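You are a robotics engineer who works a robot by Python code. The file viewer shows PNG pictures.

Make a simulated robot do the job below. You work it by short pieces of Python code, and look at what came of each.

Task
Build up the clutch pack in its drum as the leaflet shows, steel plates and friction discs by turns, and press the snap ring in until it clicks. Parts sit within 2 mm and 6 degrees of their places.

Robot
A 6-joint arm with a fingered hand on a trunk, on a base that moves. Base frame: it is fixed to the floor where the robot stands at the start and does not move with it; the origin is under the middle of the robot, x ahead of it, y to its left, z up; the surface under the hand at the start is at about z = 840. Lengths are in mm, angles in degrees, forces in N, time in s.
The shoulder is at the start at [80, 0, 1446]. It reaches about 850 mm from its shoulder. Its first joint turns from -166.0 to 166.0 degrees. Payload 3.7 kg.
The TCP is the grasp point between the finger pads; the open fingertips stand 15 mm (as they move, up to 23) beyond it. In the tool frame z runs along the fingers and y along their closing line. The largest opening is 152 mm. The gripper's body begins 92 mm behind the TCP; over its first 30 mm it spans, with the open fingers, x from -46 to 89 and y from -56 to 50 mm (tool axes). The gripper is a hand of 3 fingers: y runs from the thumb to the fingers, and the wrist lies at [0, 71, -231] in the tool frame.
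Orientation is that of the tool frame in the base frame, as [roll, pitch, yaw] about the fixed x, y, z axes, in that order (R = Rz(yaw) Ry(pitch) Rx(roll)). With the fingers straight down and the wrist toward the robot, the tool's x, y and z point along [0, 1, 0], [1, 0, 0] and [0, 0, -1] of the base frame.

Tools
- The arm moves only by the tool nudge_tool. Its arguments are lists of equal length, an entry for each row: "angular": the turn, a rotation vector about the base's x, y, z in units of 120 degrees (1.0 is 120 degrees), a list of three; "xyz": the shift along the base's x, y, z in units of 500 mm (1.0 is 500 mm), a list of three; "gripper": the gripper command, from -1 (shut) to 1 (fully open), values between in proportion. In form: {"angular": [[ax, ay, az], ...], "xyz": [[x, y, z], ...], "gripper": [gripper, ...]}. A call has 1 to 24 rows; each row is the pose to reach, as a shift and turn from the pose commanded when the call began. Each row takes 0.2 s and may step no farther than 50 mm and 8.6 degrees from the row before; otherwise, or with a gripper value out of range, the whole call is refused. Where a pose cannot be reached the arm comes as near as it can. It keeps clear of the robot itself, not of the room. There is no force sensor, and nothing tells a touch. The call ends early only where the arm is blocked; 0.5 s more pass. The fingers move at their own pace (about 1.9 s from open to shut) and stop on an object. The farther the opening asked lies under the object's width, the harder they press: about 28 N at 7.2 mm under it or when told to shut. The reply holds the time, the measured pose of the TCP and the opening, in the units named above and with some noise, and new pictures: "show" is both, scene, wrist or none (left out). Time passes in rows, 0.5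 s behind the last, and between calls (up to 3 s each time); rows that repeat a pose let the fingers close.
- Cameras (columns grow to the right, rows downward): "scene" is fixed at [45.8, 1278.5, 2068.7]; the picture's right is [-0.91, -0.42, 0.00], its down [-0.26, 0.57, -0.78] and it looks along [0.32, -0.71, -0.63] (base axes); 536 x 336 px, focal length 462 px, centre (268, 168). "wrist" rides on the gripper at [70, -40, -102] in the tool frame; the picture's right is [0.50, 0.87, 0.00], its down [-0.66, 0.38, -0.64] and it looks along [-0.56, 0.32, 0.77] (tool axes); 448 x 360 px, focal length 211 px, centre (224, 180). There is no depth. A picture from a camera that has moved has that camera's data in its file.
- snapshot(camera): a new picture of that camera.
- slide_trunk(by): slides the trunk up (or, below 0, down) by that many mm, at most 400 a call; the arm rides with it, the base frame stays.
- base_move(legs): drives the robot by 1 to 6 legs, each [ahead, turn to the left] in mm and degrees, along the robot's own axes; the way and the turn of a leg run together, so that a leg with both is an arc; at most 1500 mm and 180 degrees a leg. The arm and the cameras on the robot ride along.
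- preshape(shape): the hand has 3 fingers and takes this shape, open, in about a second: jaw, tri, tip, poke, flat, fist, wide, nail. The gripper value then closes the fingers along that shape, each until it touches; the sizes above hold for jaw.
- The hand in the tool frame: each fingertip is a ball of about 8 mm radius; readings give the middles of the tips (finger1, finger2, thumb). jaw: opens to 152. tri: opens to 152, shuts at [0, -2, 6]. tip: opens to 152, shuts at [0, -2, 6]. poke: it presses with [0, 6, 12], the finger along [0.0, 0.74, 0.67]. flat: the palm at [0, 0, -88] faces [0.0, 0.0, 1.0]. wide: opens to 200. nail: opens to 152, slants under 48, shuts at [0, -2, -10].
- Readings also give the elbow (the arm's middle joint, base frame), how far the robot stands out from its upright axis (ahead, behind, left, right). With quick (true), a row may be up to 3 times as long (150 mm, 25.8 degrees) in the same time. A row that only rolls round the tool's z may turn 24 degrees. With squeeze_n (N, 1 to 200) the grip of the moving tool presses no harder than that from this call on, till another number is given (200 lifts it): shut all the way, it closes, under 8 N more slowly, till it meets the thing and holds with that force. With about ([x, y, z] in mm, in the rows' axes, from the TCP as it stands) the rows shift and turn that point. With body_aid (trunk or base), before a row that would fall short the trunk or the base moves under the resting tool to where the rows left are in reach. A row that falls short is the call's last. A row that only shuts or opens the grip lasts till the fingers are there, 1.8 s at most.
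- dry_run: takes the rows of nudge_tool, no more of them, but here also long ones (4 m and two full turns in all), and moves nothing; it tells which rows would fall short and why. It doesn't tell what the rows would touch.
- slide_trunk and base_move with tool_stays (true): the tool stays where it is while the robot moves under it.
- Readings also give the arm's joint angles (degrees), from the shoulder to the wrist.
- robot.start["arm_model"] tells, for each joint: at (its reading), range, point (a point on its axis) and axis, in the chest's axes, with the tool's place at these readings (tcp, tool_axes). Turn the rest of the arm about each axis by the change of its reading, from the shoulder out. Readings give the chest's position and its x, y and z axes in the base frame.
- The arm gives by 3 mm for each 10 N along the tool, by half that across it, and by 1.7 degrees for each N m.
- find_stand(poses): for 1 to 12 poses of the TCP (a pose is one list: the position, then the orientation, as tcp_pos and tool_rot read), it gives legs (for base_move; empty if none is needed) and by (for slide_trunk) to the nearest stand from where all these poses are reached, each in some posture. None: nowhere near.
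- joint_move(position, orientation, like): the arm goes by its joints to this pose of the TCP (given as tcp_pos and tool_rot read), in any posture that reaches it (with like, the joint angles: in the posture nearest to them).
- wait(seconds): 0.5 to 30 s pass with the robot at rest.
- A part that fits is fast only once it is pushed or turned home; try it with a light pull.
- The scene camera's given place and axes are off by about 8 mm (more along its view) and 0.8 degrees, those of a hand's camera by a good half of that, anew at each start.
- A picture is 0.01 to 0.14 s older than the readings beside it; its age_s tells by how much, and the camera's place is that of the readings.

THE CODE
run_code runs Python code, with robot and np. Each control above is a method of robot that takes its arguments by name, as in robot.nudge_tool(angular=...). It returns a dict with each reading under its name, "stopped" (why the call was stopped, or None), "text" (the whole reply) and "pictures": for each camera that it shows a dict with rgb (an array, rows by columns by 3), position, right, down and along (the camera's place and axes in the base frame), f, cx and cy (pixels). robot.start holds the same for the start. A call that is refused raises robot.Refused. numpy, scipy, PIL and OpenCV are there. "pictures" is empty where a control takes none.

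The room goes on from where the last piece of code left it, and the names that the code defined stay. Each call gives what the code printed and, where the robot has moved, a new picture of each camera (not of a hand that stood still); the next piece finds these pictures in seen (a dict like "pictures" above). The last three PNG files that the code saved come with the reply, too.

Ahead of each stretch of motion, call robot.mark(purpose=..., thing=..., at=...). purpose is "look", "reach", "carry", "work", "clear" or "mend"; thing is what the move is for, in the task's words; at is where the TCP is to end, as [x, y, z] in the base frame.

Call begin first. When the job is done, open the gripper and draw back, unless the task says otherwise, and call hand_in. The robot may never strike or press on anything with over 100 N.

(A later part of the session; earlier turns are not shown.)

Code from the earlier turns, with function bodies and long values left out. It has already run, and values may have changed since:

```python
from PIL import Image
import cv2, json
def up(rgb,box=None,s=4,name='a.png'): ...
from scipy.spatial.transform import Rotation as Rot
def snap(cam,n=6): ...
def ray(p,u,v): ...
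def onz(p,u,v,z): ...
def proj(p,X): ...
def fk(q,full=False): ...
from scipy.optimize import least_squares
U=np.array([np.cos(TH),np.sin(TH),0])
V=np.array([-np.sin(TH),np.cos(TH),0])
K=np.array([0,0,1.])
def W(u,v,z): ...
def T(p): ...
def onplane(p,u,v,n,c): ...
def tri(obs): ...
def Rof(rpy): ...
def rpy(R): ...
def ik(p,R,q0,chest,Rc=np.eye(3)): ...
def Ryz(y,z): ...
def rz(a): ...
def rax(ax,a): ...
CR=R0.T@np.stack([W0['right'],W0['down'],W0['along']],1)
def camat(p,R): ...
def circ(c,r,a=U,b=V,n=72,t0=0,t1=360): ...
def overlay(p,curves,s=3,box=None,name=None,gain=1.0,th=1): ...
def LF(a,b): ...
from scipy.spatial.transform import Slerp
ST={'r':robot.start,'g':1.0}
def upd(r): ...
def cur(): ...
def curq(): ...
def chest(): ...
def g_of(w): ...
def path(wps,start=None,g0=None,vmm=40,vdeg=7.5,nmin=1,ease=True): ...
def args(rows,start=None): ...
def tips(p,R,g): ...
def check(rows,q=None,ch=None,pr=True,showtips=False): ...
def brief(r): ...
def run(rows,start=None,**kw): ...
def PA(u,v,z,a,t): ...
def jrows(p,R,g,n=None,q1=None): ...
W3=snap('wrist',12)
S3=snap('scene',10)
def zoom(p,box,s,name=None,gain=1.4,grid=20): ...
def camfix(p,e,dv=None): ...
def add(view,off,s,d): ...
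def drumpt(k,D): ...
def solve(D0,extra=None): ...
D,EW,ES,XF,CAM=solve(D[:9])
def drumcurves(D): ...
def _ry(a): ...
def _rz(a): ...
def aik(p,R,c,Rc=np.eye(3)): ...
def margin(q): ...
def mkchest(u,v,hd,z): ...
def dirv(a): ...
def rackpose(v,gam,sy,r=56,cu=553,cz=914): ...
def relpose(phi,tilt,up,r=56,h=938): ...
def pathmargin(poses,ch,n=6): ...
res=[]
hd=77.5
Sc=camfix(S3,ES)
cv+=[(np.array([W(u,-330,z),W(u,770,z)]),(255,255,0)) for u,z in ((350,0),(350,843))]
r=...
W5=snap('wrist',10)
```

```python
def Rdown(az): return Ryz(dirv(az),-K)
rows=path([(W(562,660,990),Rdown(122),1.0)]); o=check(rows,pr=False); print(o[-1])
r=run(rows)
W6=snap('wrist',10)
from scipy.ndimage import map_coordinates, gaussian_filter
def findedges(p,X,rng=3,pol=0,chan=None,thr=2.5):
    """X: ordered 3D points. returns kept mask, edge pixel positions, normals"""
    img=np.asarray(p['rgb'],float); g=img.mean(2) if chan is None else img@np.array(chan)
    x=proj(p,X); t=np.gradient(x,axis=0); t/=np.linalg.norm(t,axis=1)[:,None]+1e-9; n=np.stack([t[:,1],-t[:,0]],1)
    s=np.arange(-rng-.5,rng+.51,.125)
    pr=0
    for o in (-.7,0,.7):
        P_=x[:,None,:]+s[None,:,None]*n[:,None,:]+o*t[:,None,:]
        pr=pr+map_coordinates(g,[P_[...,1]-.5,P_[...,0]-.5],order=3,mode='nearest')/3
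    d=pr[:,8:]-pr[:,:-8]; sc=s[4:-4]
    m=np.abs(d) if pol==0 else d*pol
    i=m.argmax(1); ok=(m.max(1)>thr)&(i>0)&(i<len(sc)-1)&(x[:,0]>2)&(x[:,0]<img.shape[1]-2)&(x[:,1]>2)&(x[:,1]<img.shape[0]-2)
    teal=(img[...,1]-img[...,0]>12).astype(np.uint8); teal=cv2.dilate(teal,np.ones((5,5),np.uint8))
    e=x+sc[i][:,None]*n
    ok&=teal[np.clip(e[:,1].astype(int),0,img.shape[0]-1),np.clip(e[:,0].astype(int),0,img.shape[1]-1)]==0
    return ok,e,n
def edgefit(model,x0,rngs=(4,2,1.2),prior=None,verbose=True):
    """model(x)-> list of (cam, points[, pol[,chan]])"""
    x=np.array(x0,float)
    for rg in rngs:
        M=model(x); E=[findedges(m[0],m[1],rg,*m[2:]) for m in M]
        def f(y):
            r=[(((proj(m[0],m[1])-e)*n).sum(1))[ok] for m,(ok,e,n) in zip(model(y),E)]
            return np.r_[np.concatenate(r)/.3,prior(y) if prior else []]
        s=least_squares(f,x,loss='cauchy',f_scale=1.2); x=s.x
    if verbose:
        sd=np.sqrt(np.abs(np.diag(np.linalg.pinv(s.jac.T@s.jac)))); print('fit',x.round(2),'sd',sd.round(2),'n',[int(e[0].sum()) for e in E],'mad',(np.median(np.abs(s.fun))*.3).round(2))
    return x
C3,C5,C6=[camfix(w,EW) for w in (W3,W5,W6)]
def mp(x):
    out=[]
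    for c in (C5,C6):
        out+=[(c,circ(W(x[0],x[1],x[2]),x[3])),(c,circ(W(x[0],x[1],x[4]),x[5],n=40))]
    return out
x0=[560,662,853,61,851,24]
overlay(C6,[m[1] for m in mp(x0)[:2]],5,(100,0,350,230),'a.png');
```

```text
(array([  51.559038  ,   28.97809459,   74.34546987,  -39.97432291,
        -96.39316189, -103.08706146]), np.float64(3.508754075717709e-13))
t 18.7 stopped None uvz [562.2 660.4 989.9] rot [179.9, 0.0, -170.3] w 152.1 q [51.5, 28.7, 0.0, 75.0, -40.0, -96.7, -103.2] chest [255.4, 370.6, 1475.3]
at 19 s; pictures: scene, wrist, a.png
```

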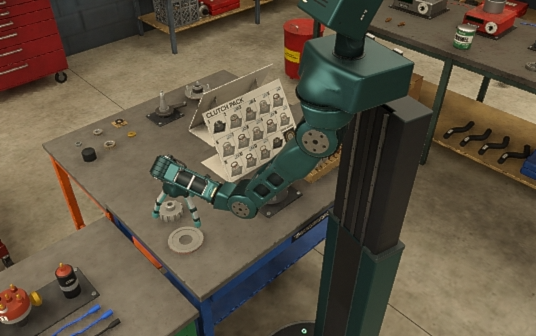

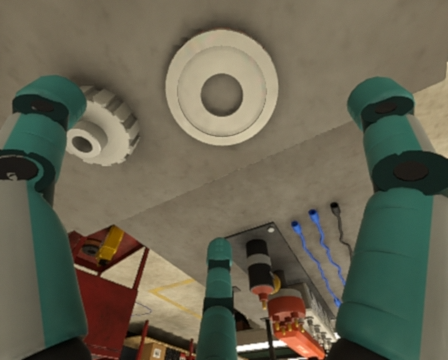

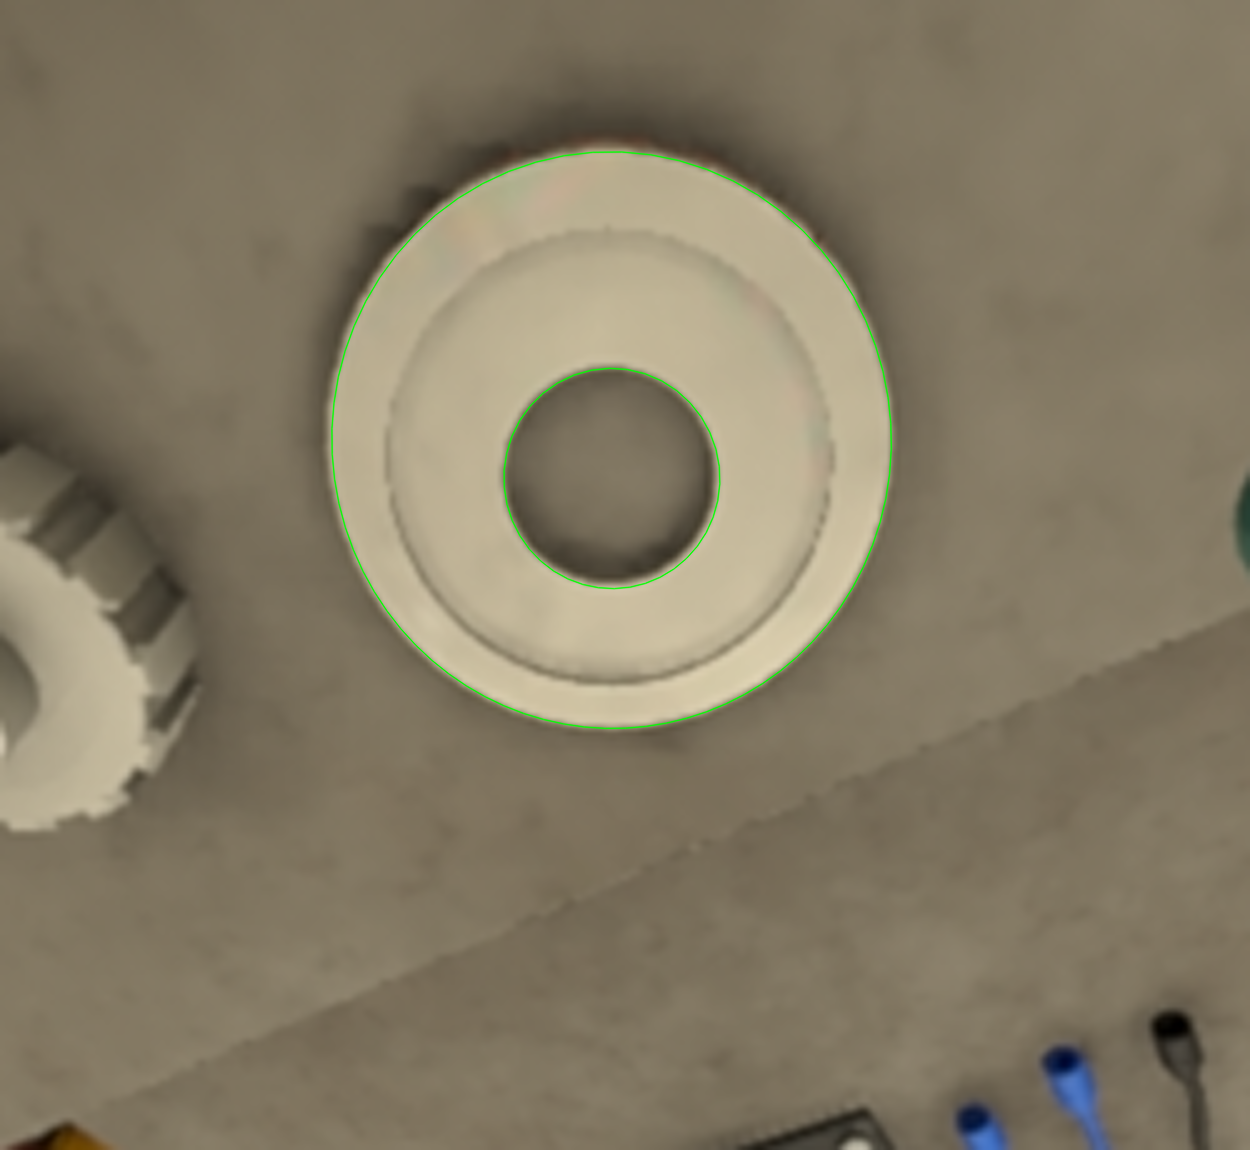

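```python
r=upd(robot.slide_trunk(by=-110)); brief(r)
W7=snap('wrist',10); C7=camfix(W7,EW)
def mp(x):
    out=[]
    for c in (C5,C6,C7):
        out+=[(c,circ(W(x[0],x[1],x[2]),x[3])),(c,circ(W(x[0],x[1],x[4]),x[5],n=40))]
    return out
xp=edgefit(mp,[560,662,853,61.3,850,23.8])
overlay(C7,[m[1] for m in mp(xp)[:2]],4,(50,0,400,260),'a.png');
```

```text
t 20.5 stopped None uvz [561.3 660.2 881. ] rot [180.0, 0.0, -170.3] w 152.1 q [51.5, 28.8, 0.0, 74.9, -40.0, -96.7, -103.3] chest [256.8, 370.9, 1365.7]
fit [559.21 662.68 851.83  62.13 848.52  24.1 ] sd [0.04 0.05 0.11 0.05 0.13 0.04] n [42, 29, 47, 28, 72, 41] mad 0.2
at 20 s; pictures: scene, wrist, a.png
```

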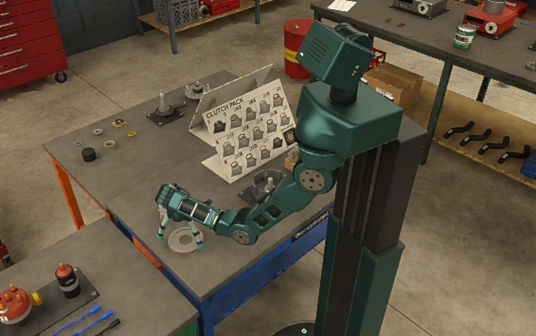

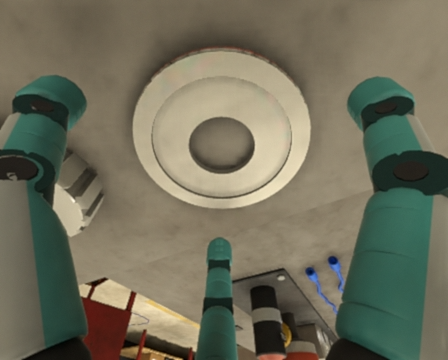

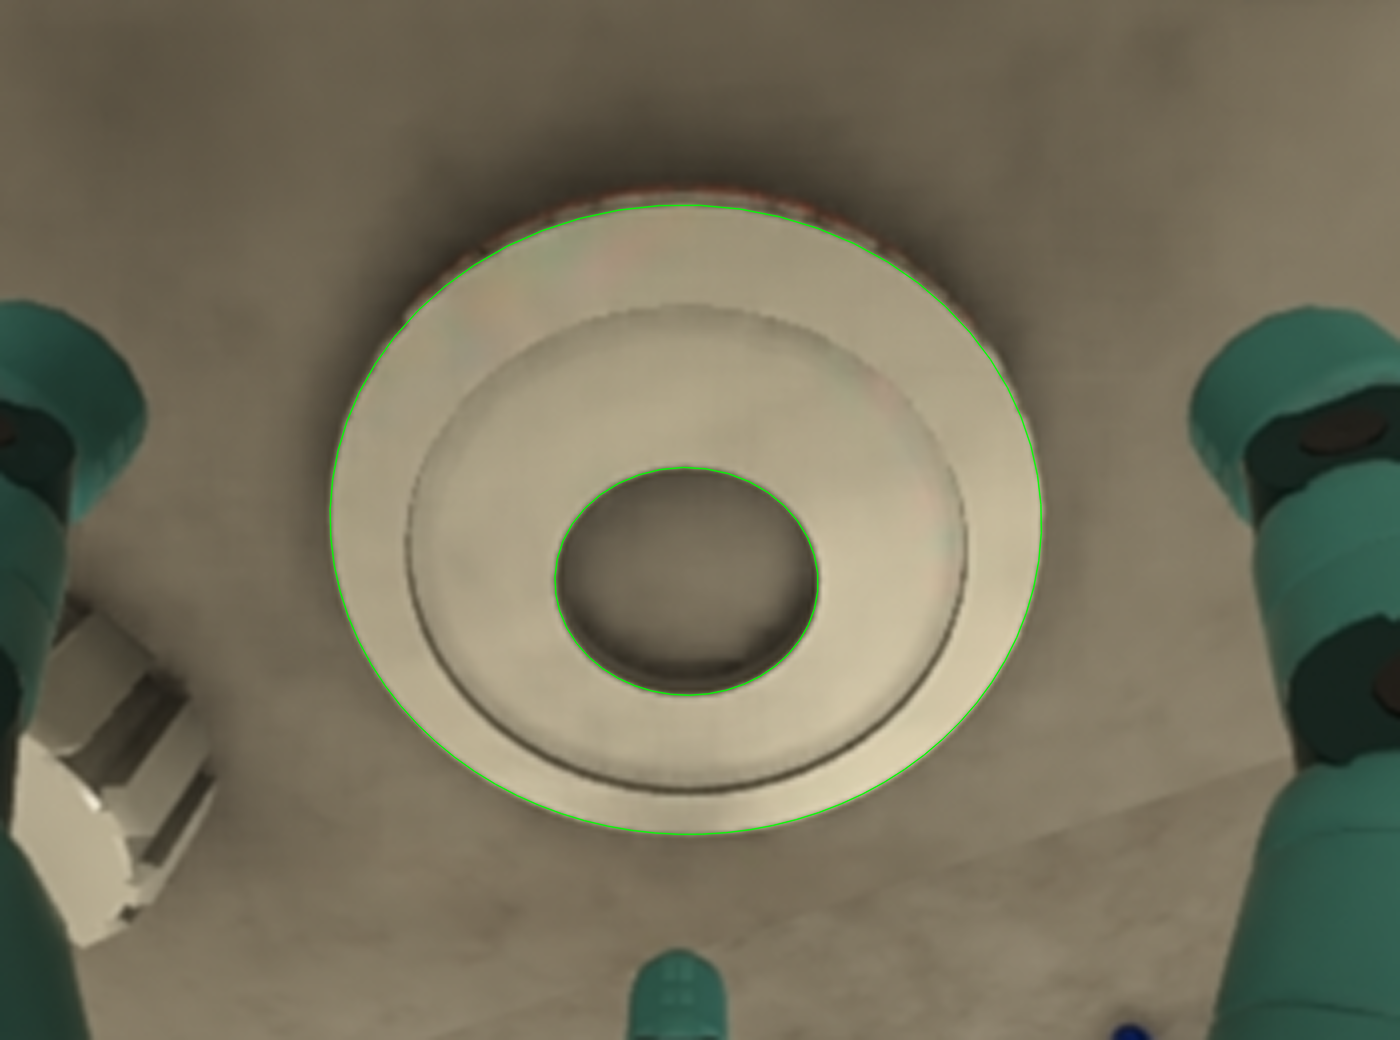

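```python
def ball(c,cam,r):
    d=c-cam['position']; L=np.linalg.norm(d); d/=L; a=np.cross(d,K+[.1,.2,0]); a/=np.linalg.norm(a); b=np.cross(d,a)
    return circ(c-d*r*r/L,r*np.sqrt(1-r*r/L/L),a,b,36)
def tipsnow():
    p,R=cur(); return p+np.array(ST['r']['fingertips'])@R.T
cv=[(ball(t,C7,8),(255,0,0)) for t in tipsnow()]+[(ball(t,C7,10),(255,255,0)) for t in tipsnow()]
a=overlay(C7,cv,6,(0,55,110,205));b=overlay(C7,cv,6,(338,55,448,205));c=overlay(C7,cv,6,(190,210,250,360))
Image.fromarray(np.hstack([a,c,b])).save('a.png')
cc=W(xp[0],xp[1],0)
overlay(C7,[circ(cc+K*z,r) for z,r in ((843,62.1),(843,24.1))],8,(130,30,310,190),'b.png');
print(ST['r']['fingertips'])
```

```text
[[73.6, 42.2, 6.5], [-72.7, 41.8, 5.8], [0.1, -84.2, 5.7]]
at 20 s; pictures: a.png, b.png
```

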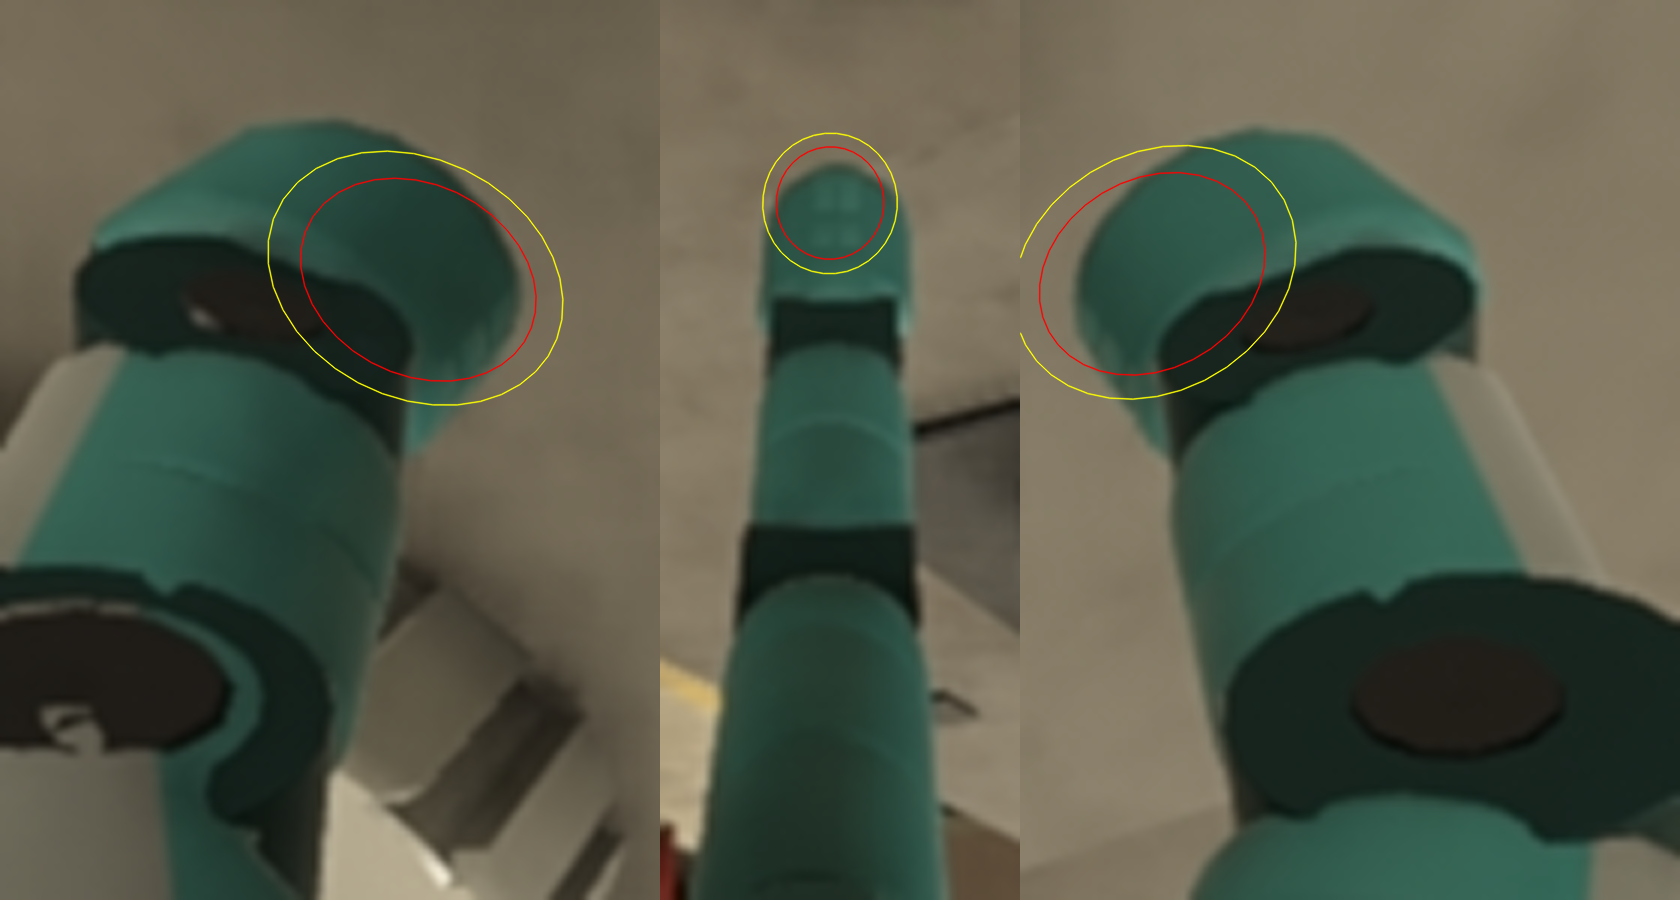

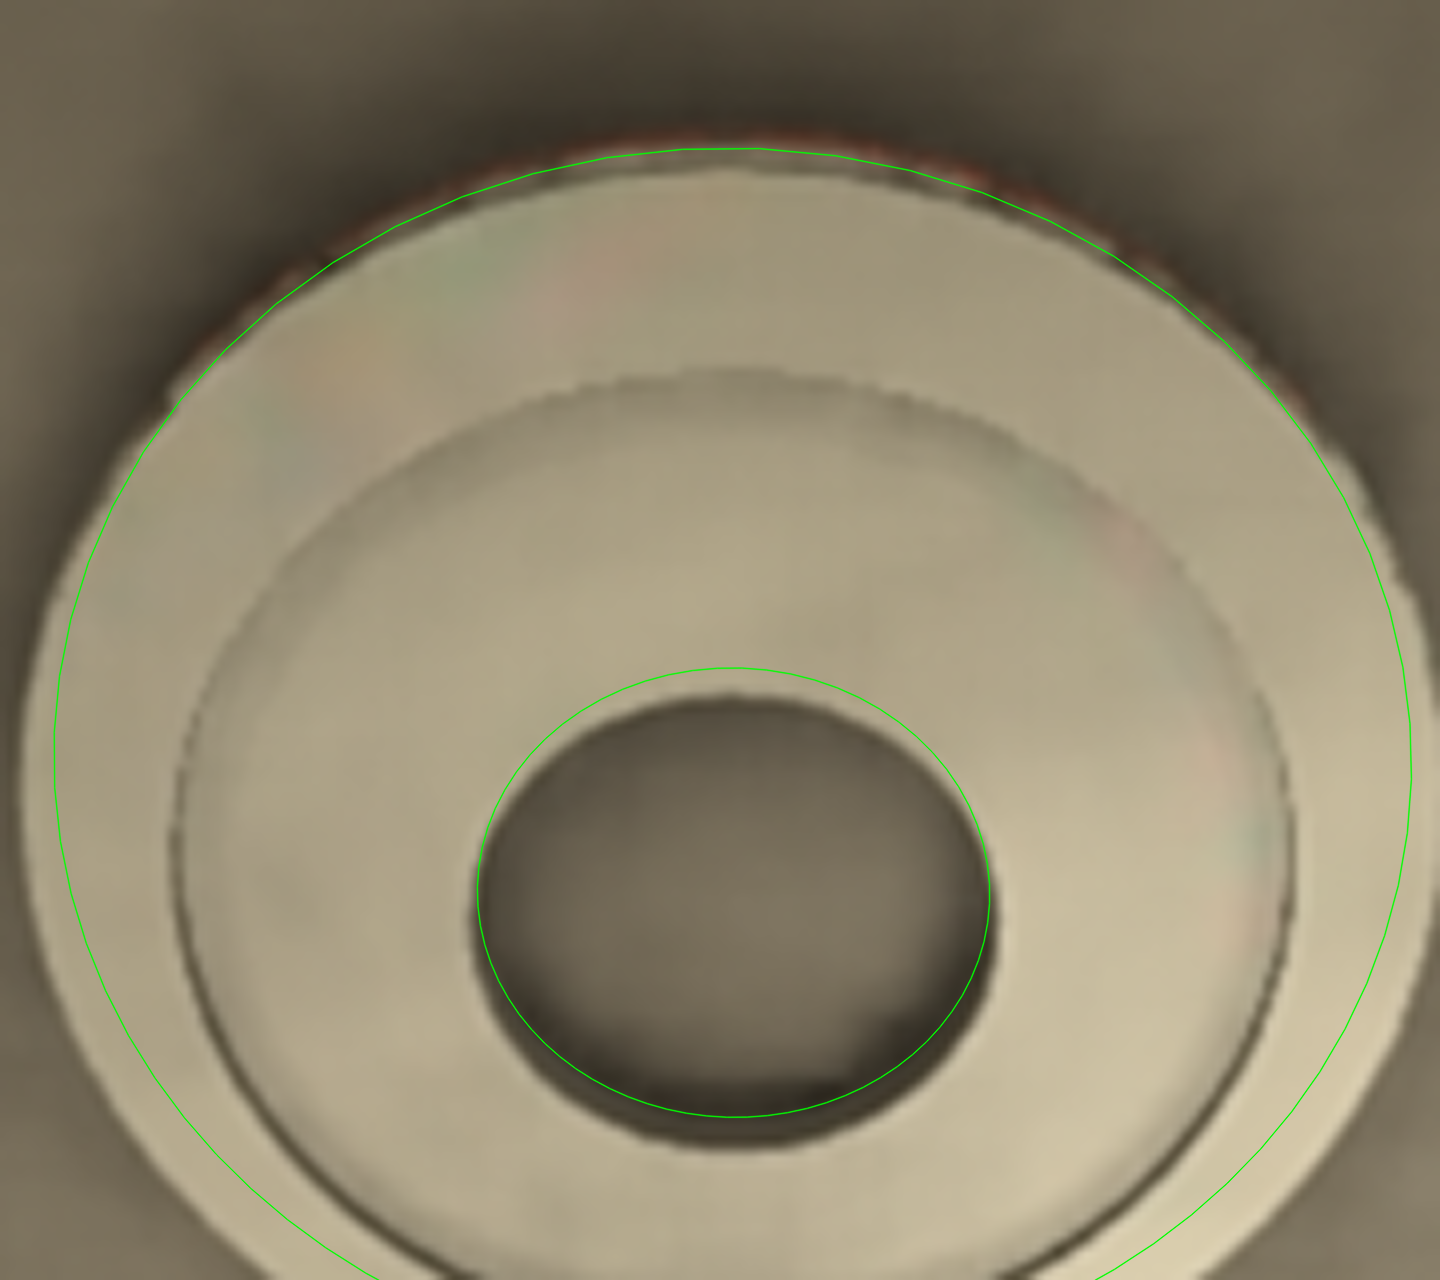

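```python
rows=path([(W(xp[0],xp[1],869),Rdown(122),g_of(134))],nmin=3)
r=run(rows); print(r['fingertips']); print(T(tipsnow()).round(1))
W8=snap('wrist',6); C8=camfix(W8,EW)
xp2=edgefit(lambda x:[(C8,circ(W(x[0],x[1],x[2]),62.13)),(C8,circ(W(x[0],x[1],x[2]-3.3),24.1,n=40))],xp[:3])
```

```text
t 21.5 stopped None uvz [559.  661.7 868.8] rot [180.0, -0.1, -170.3] w 135.1 q [51.1, 28.3, 0.0, 73.1, -39.9, -95.2, -101.6] chest [256.8, 370.9, 1365.7]
[[61.6, 35.0, 8.2], [-60.4, 34.7, 8.4], [-0.7, -72.1, 8.0]]
[[488.2 658.7 860.7]
 [591.8 723.1 860.3]
 [597.8 600.9 860.8]]
fit [560.61 663.24 852.51] sd [0.04 0.04 0.06] n [73, 41] mad 0.07
at 21 s; pictures: scene, wrist
```

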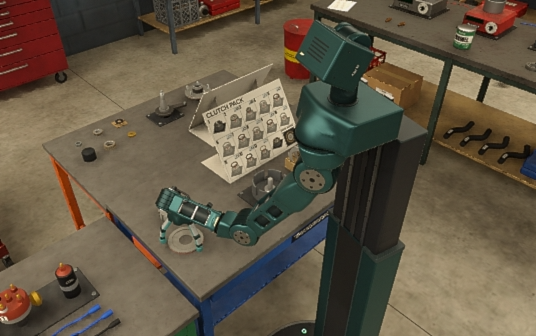

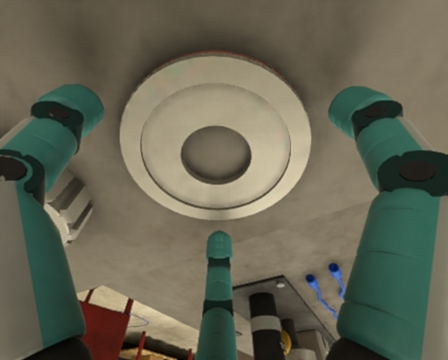

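```python
tgt=W(xp2[0],xp2[1],858.8); Rg=Rdown(122)
rows=[(tgt+K*9,Rg,g_of(142)),(tgt+K*5,Rg,g_of(142)),(tgt+K*1.5,Rg,g_of(142)),(tgt,Rg,g_of(142)),(tgt,Rg,g_of(142)),(tgt,Rg,-1)]
r=run(rows); print(r['fingertips']); print(T(tipsnow()).round(1))
W9=snap('wrist',6); C9=camfix(W9,EW)
def inhand(C): 
    p,R=cur(); c=dict(C); c.update(position=R.T@(C['position']-p),right=R.T@C['right'],down=R.T@C['down'],along=R.T@C['along']); return c
def ringpts(x,r,dz=0,n=72,t0=0,t1=360,R0_=np.eye(3)):
    Rr=Rot.from_rotvec(np.r_[x[3:5],0] if len(x)==5 else x[3:6],degrees=True).as_matrix(); Rr=R0_@Rr
    return circ(np.array(x[:3])+Rr[:,2]*dz,r,Rr[:,0],Rr[:,1],n,t0,t1)
H9=inhand(C9)
xh=edgefit(lambda x:[(H9,ringpts(x,62.13)),(H9,ringpts(x,24.1,3.3,40))],[0,0,6,0,0])
overlay(H9,[ringpts(xh,62.13)],4,(50,0,400,290),'a.png');
```

```text
t 24.5 stopped None uvz [561.3 664.7 863.6] rot [179.7, 0.2, -170.3] w 98.9 q [51.2, 28.9, 0.0, 70.9, -39.5, -93.9, -100.4] chest [254.9, 369.5, 1366.4]
[[50.9, 29.6, 7.0], [-48.7, 28.5, 7.2], [-0.4, -56.4, 6.2]]
[[502.4 662.9 856.6]
 [587.5 714.7 856.7]
 [591.5 617.1 857.1]]
fit [ 0.84 -1.23  8.05 -3.86 -2.04] sd [0.06 0.07 0.26 0.54 0.61] n [23, 10] mad 0.18
at 24 s; pictures: scene, wrist, a.png
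```

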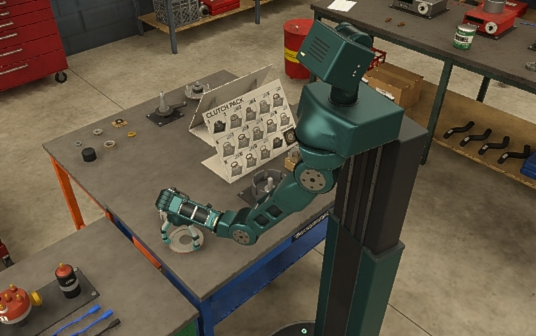

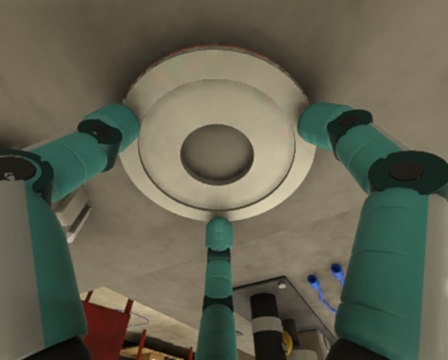

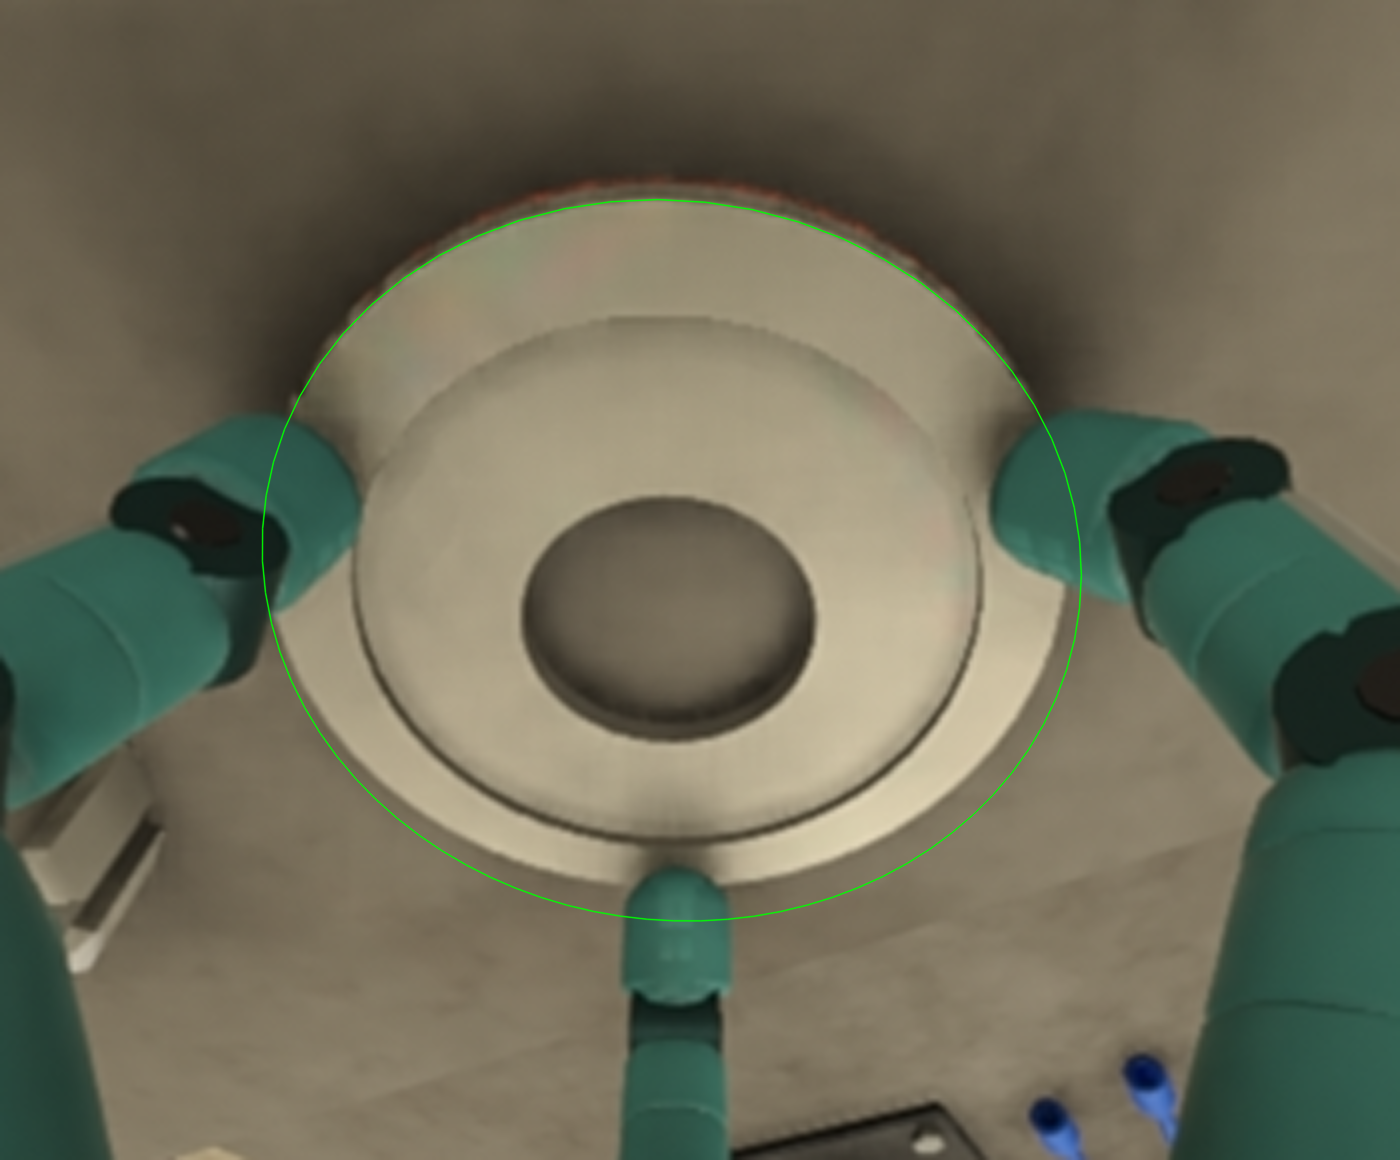

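```python
robot.mark(purpose='mend',thing='piston',at=(tgt-K*4).tolist())
t2=W(xp2[0],xp2[1],854.5)
rows=[(t2+K*11,Rg,g_of(125)),(t2+K*11,Rg,g_of(144)),(t2+K*10,Rg,g_of(144)),(t2+K*5,Rg,g_of(144)),(t2+K*1,Rg,g_of(144)),(t2,Rg,g_of(144))]
r=run(rows,start=ST['cmd']); print(r['fingertips']); print(T(tipsnow()).round(1))
W10=snap('wrist',6); C10=camfix(W10,EW); H10=inhand(C10)
xh=edgefit(lambda x:[(H10,ringpts(x,62.13)),(H10,ringpts(x,24.1,3.3,40))],[0,0,3,0,0],rngs=(6,3,1.2))
overlay(H10,[ringpts(xh,62.13)],4,(20,0,430,290),'a.png');
```

```text
t 26.8 stopped None uvz [560.7 663.9 854. ] rot [179.9, -0.2, -170.3] w 144.2 q [51.1, 28.7, 0.0, 69.3, -39.8, -92.6, -99.4] chest [256.2, 370.1, 1366.3]
[[70.1, 40.3, 5.0], [-70.3, 39.8, 5.5], [0.0, -80.1, 6.0]]
[[479.9 660.9 849.3]
 [599.2 734.9 848.3]
 [603.1 596.  847.9]]
fit [ 1.72 -2.49  2.76  0.11 -0.35] sd [0.04 0.04 0.07 0.09 0.09] n [72, 41] mad 0.09
at 27 s; pictures: scene, wrist, a.png
```

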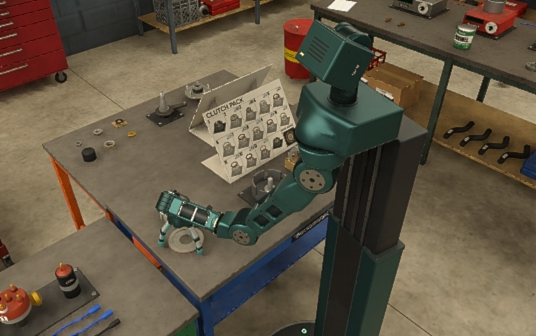

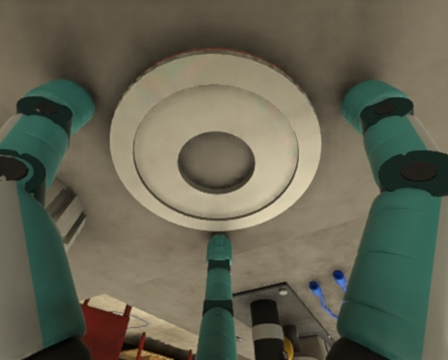

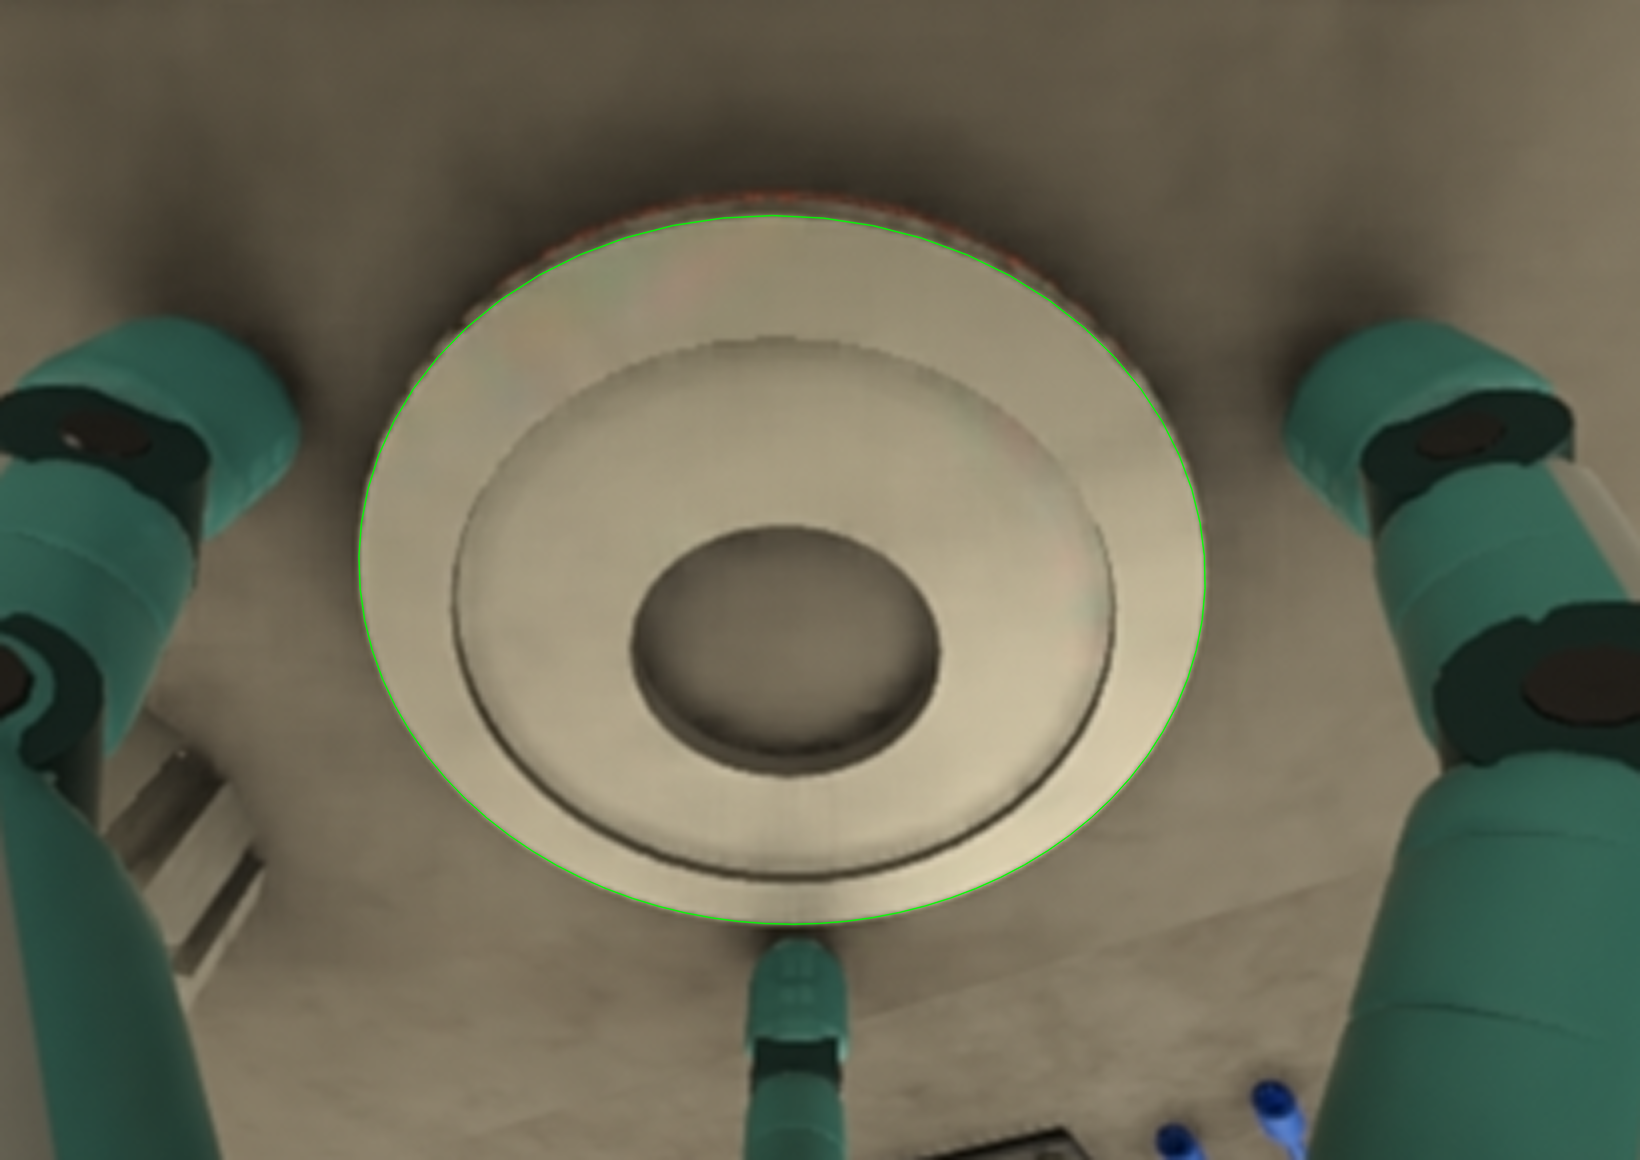

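```python
robot.mark(purpose='reach',thing='piston',at=t2.tolist())
t3=t2+Rg@np.array([1.2,-2.0,0])+K*0.7
rows=[(t3,Rg,g_of(140)),(t3,Rg,g_of(134)),(t3,Rg,g_of(128)),(t3,Rg,g_of(126)),(t3,Rg,g_of(126))]
r=run(rows,start=ST['cmd'],squeeze_n=12); print(r['fingertips']); print(T(tipsnow()).round(1))
W11=snap('wrist',6); C11=camfix(W11,EW); H11=inhand(C11)
xh=edgefit(lambda x:[(H11,ringpts(x,62.13)),(H11,ringpts(x,24.1,3.3,40))],[0,0,3,0,0],rngs=(6,3,1.2))
overlay(H11,[ringpts(xh,62.13)],4,(20,0,430,290),'a.png');
```

```text
t 28.5 stopped None uvz [561.9 662.1 855.8] rot [179.8, 0.1, -170.4] w 123.5 q [51.3, 28.6, 0.0, 69.8, -39.7, -92.7, -99.7] chest [255.9, 370.1, 1366.3]
[[60.1, 34.0, 7.2], [-59.0, 33.8, 6.6], [0.6, -70.1, 6.8]]
[[492.9 659.3 848.6]
 [594.1 722.  849.4]
 [598.4 602.3 848.8]]
fit [1.31 0.43 4.35 0.15 0.01] sd [0.04 0.04 0.07 0.09 0.1 ] n [63, 41] mad 0.09
at 29 s; pictures: scene, wrist, a.png
```

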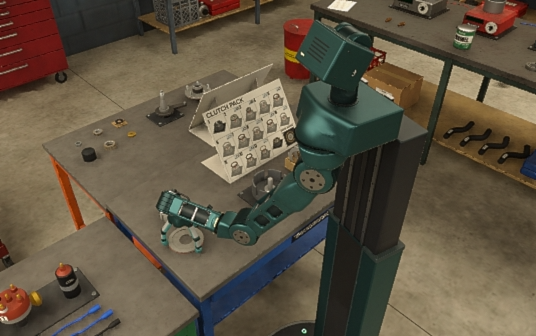

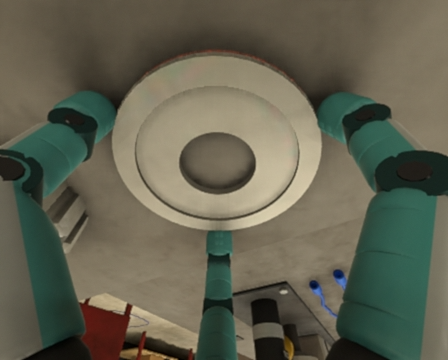

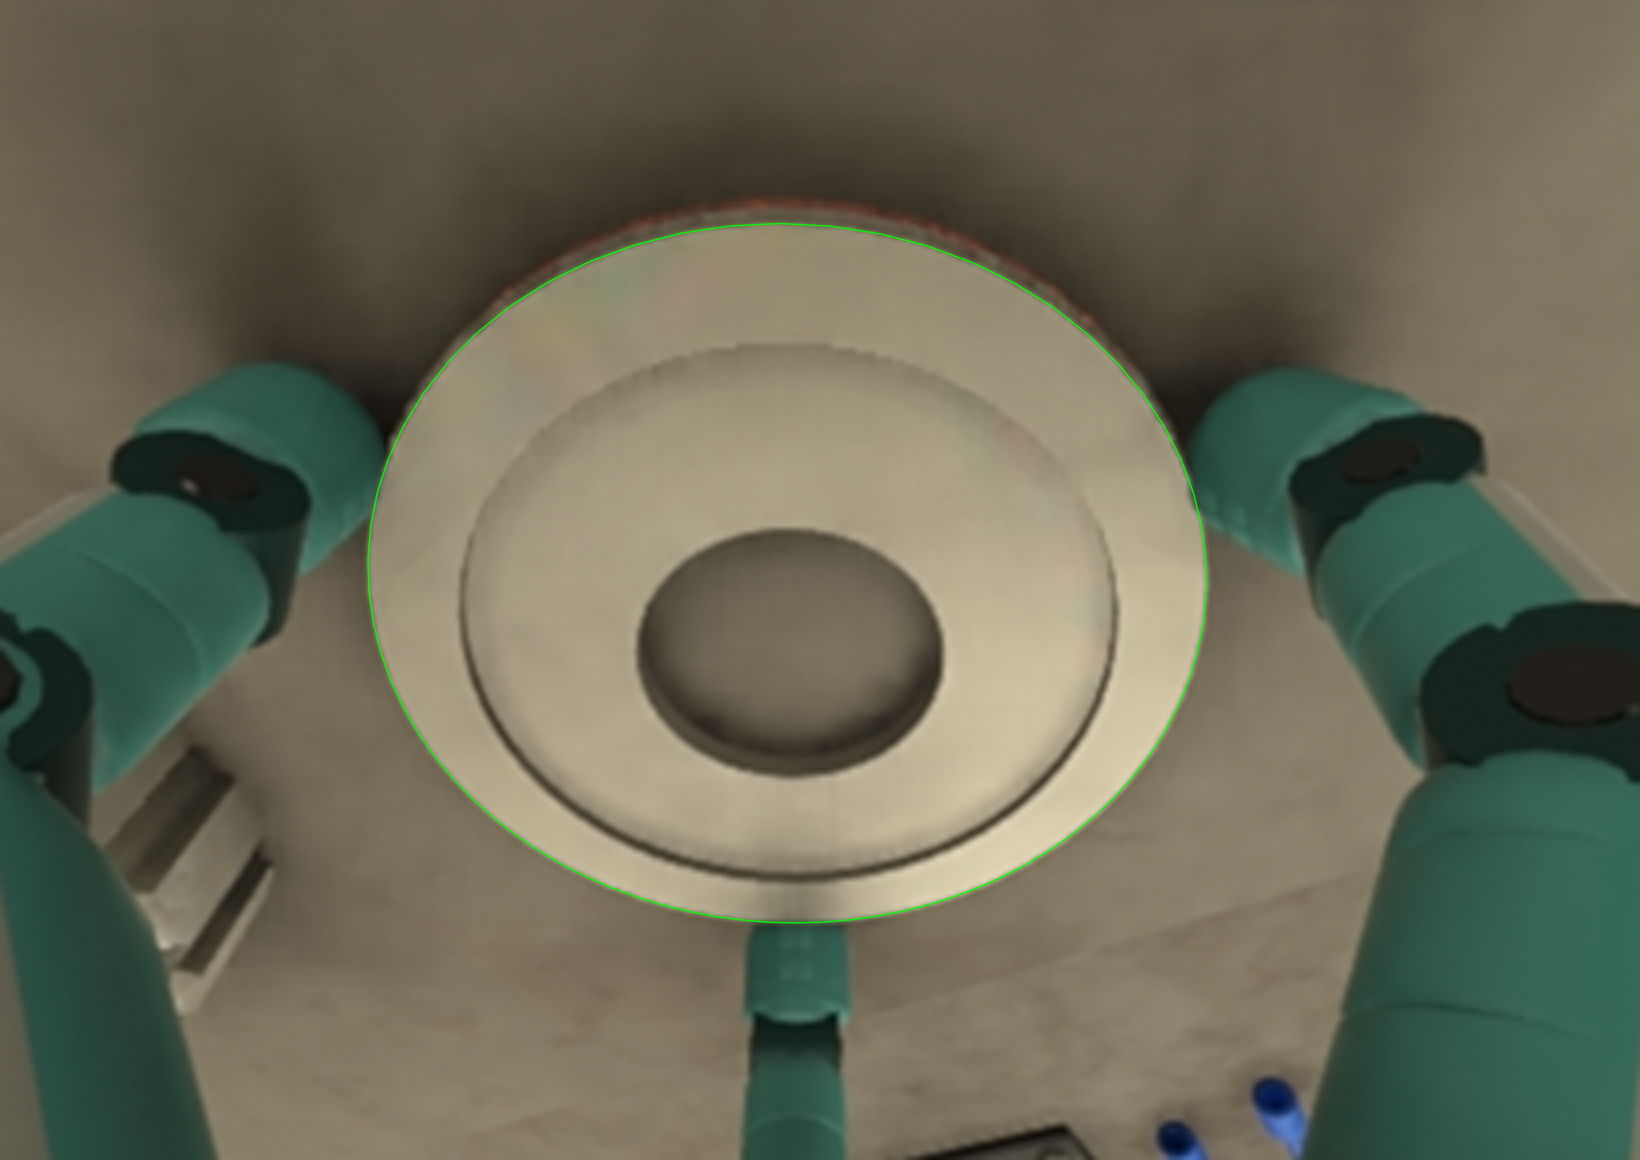

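```python
robot.mark(purpose='carry',thing='piston',at=W(537.3,280.4,930).tolist())
g=g_of(116)
rows=[(t3,Rg,g),(t3,Rg,g),(t3+K*3,Rg,g),(t3+K*9,Rg,g),(t3+K*18,Rg,g)]
r=run(rows,start=ST['cmd'],squeeze_n=12); print(r['fingertips']); print(T(tipsnow()).round(1))
W12=snap('wrist',6); C12=camfix(W12,EW); H12=inhand(C12)
xh=edgefit(lambda x:[(H12,ringpts(x,62.13)),(H12,ringpts(x,24.1,3.3,40))],[0,0,5,0,0],rngs=(6,3,1.2))
overlay(H12,[ringpts(xh,62.13)],4,(20,0,430,290),'a.png');
```

```text
t 30.4 stopped None uvz [561.1 660.1 872.9] rot [179.9, 0.0, -170.4] w 110.1 q [51.2, 28.7, 0.0, 73.2, -40.0, -95.5, -102.0] chest [256.0, 370.1, 1366.3]
[[56.5, 33.6, 6.3], [-57.5, 32.8, 5.7], [-0.7, -64.9, 6.3]]
[[495.4 658.8 866.7]
 [592.6 718.3 867.3]
 [596.  605.4 866.5]]
fit [-0.83  3.    3.04 -3.29 -1.49] sd [0.11 0.13 0.27 0.38 0.49] n [9, 11] mad 0.35
at 30 s; pictures: scene, wrist, a.png
```

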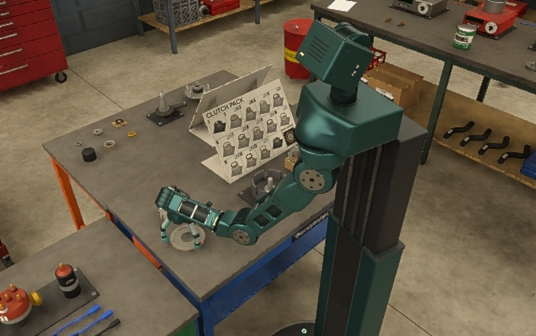

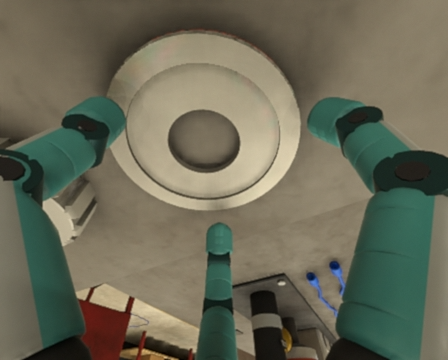

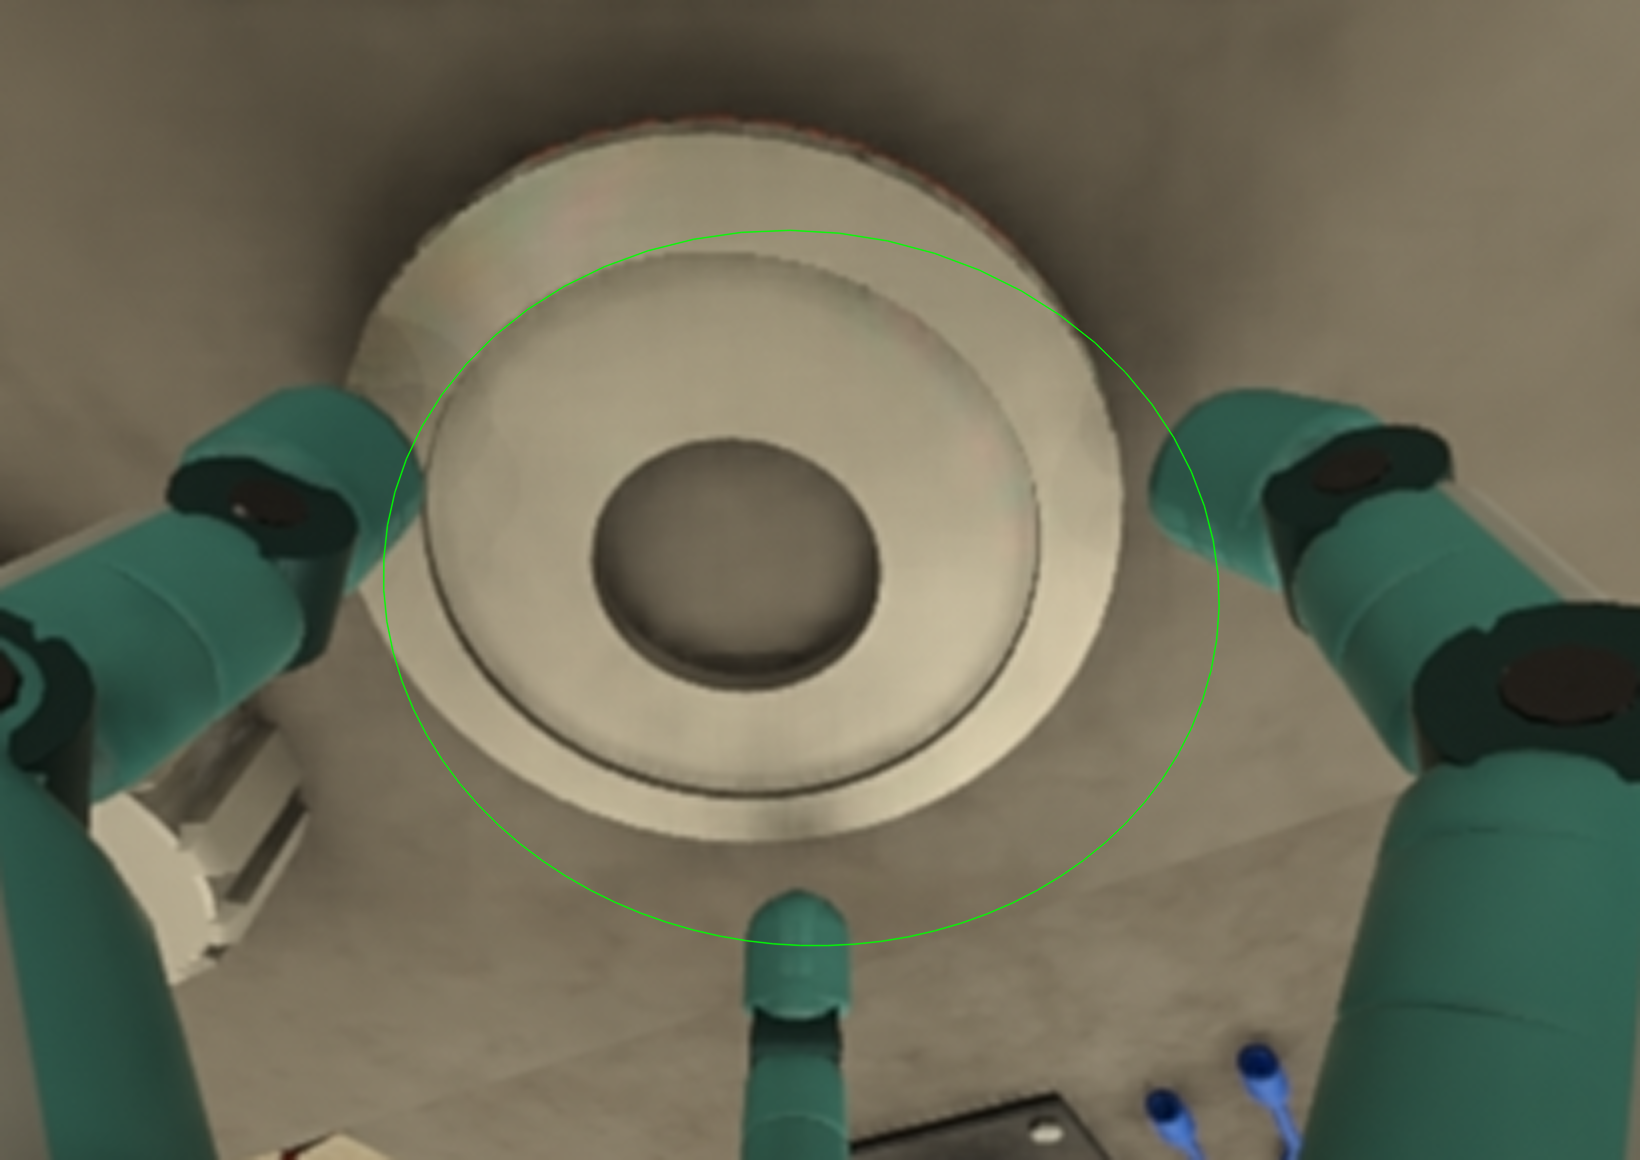

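```python
EW0=EW.copy()
EW[:3]=EW0[:3]+CR.T@np.array([0,0,2.6])
def view(n=6):
    w=snap('wrist',n); w['tcp']=cur(); c=camfix(w,EW); return c
C12=camfix(W12,EW); H12=inhand(C12)
cc=T(onz(C12,20+736/4,564/4,846)); print(cc)
xq=edgefit(lambda x:[(C12,circ(W(x[0],x[1],x[2]),62.13)),(C12,circ(W(x[0],x[1],x[2]-3.3),24.1,n=40))],[cc[0],cc[1],849],rngs=(5,3,1.2))
cv=[(ball(t,C12,8),(255,0,0)) for t in tips(*cur(),g_of(110.1))]
overlay(C12,[circ(W(*xq),62.13)]+cv,4,(20,0,430,290),'a.png')
print(T(ST['cmd'][0]),T(cur()[0]))
```

```text
[564.58809799 649.2954458  846.        ]
fit [565.84 651.71 849.66] sd [0.04 0.04 0.06] n [65, 41] mad 0.08
[560.64845043 660.91204661 873.2       ] [561.09373901 660.07788635 872.9       ]
at 30 s; pictures: a.png
```

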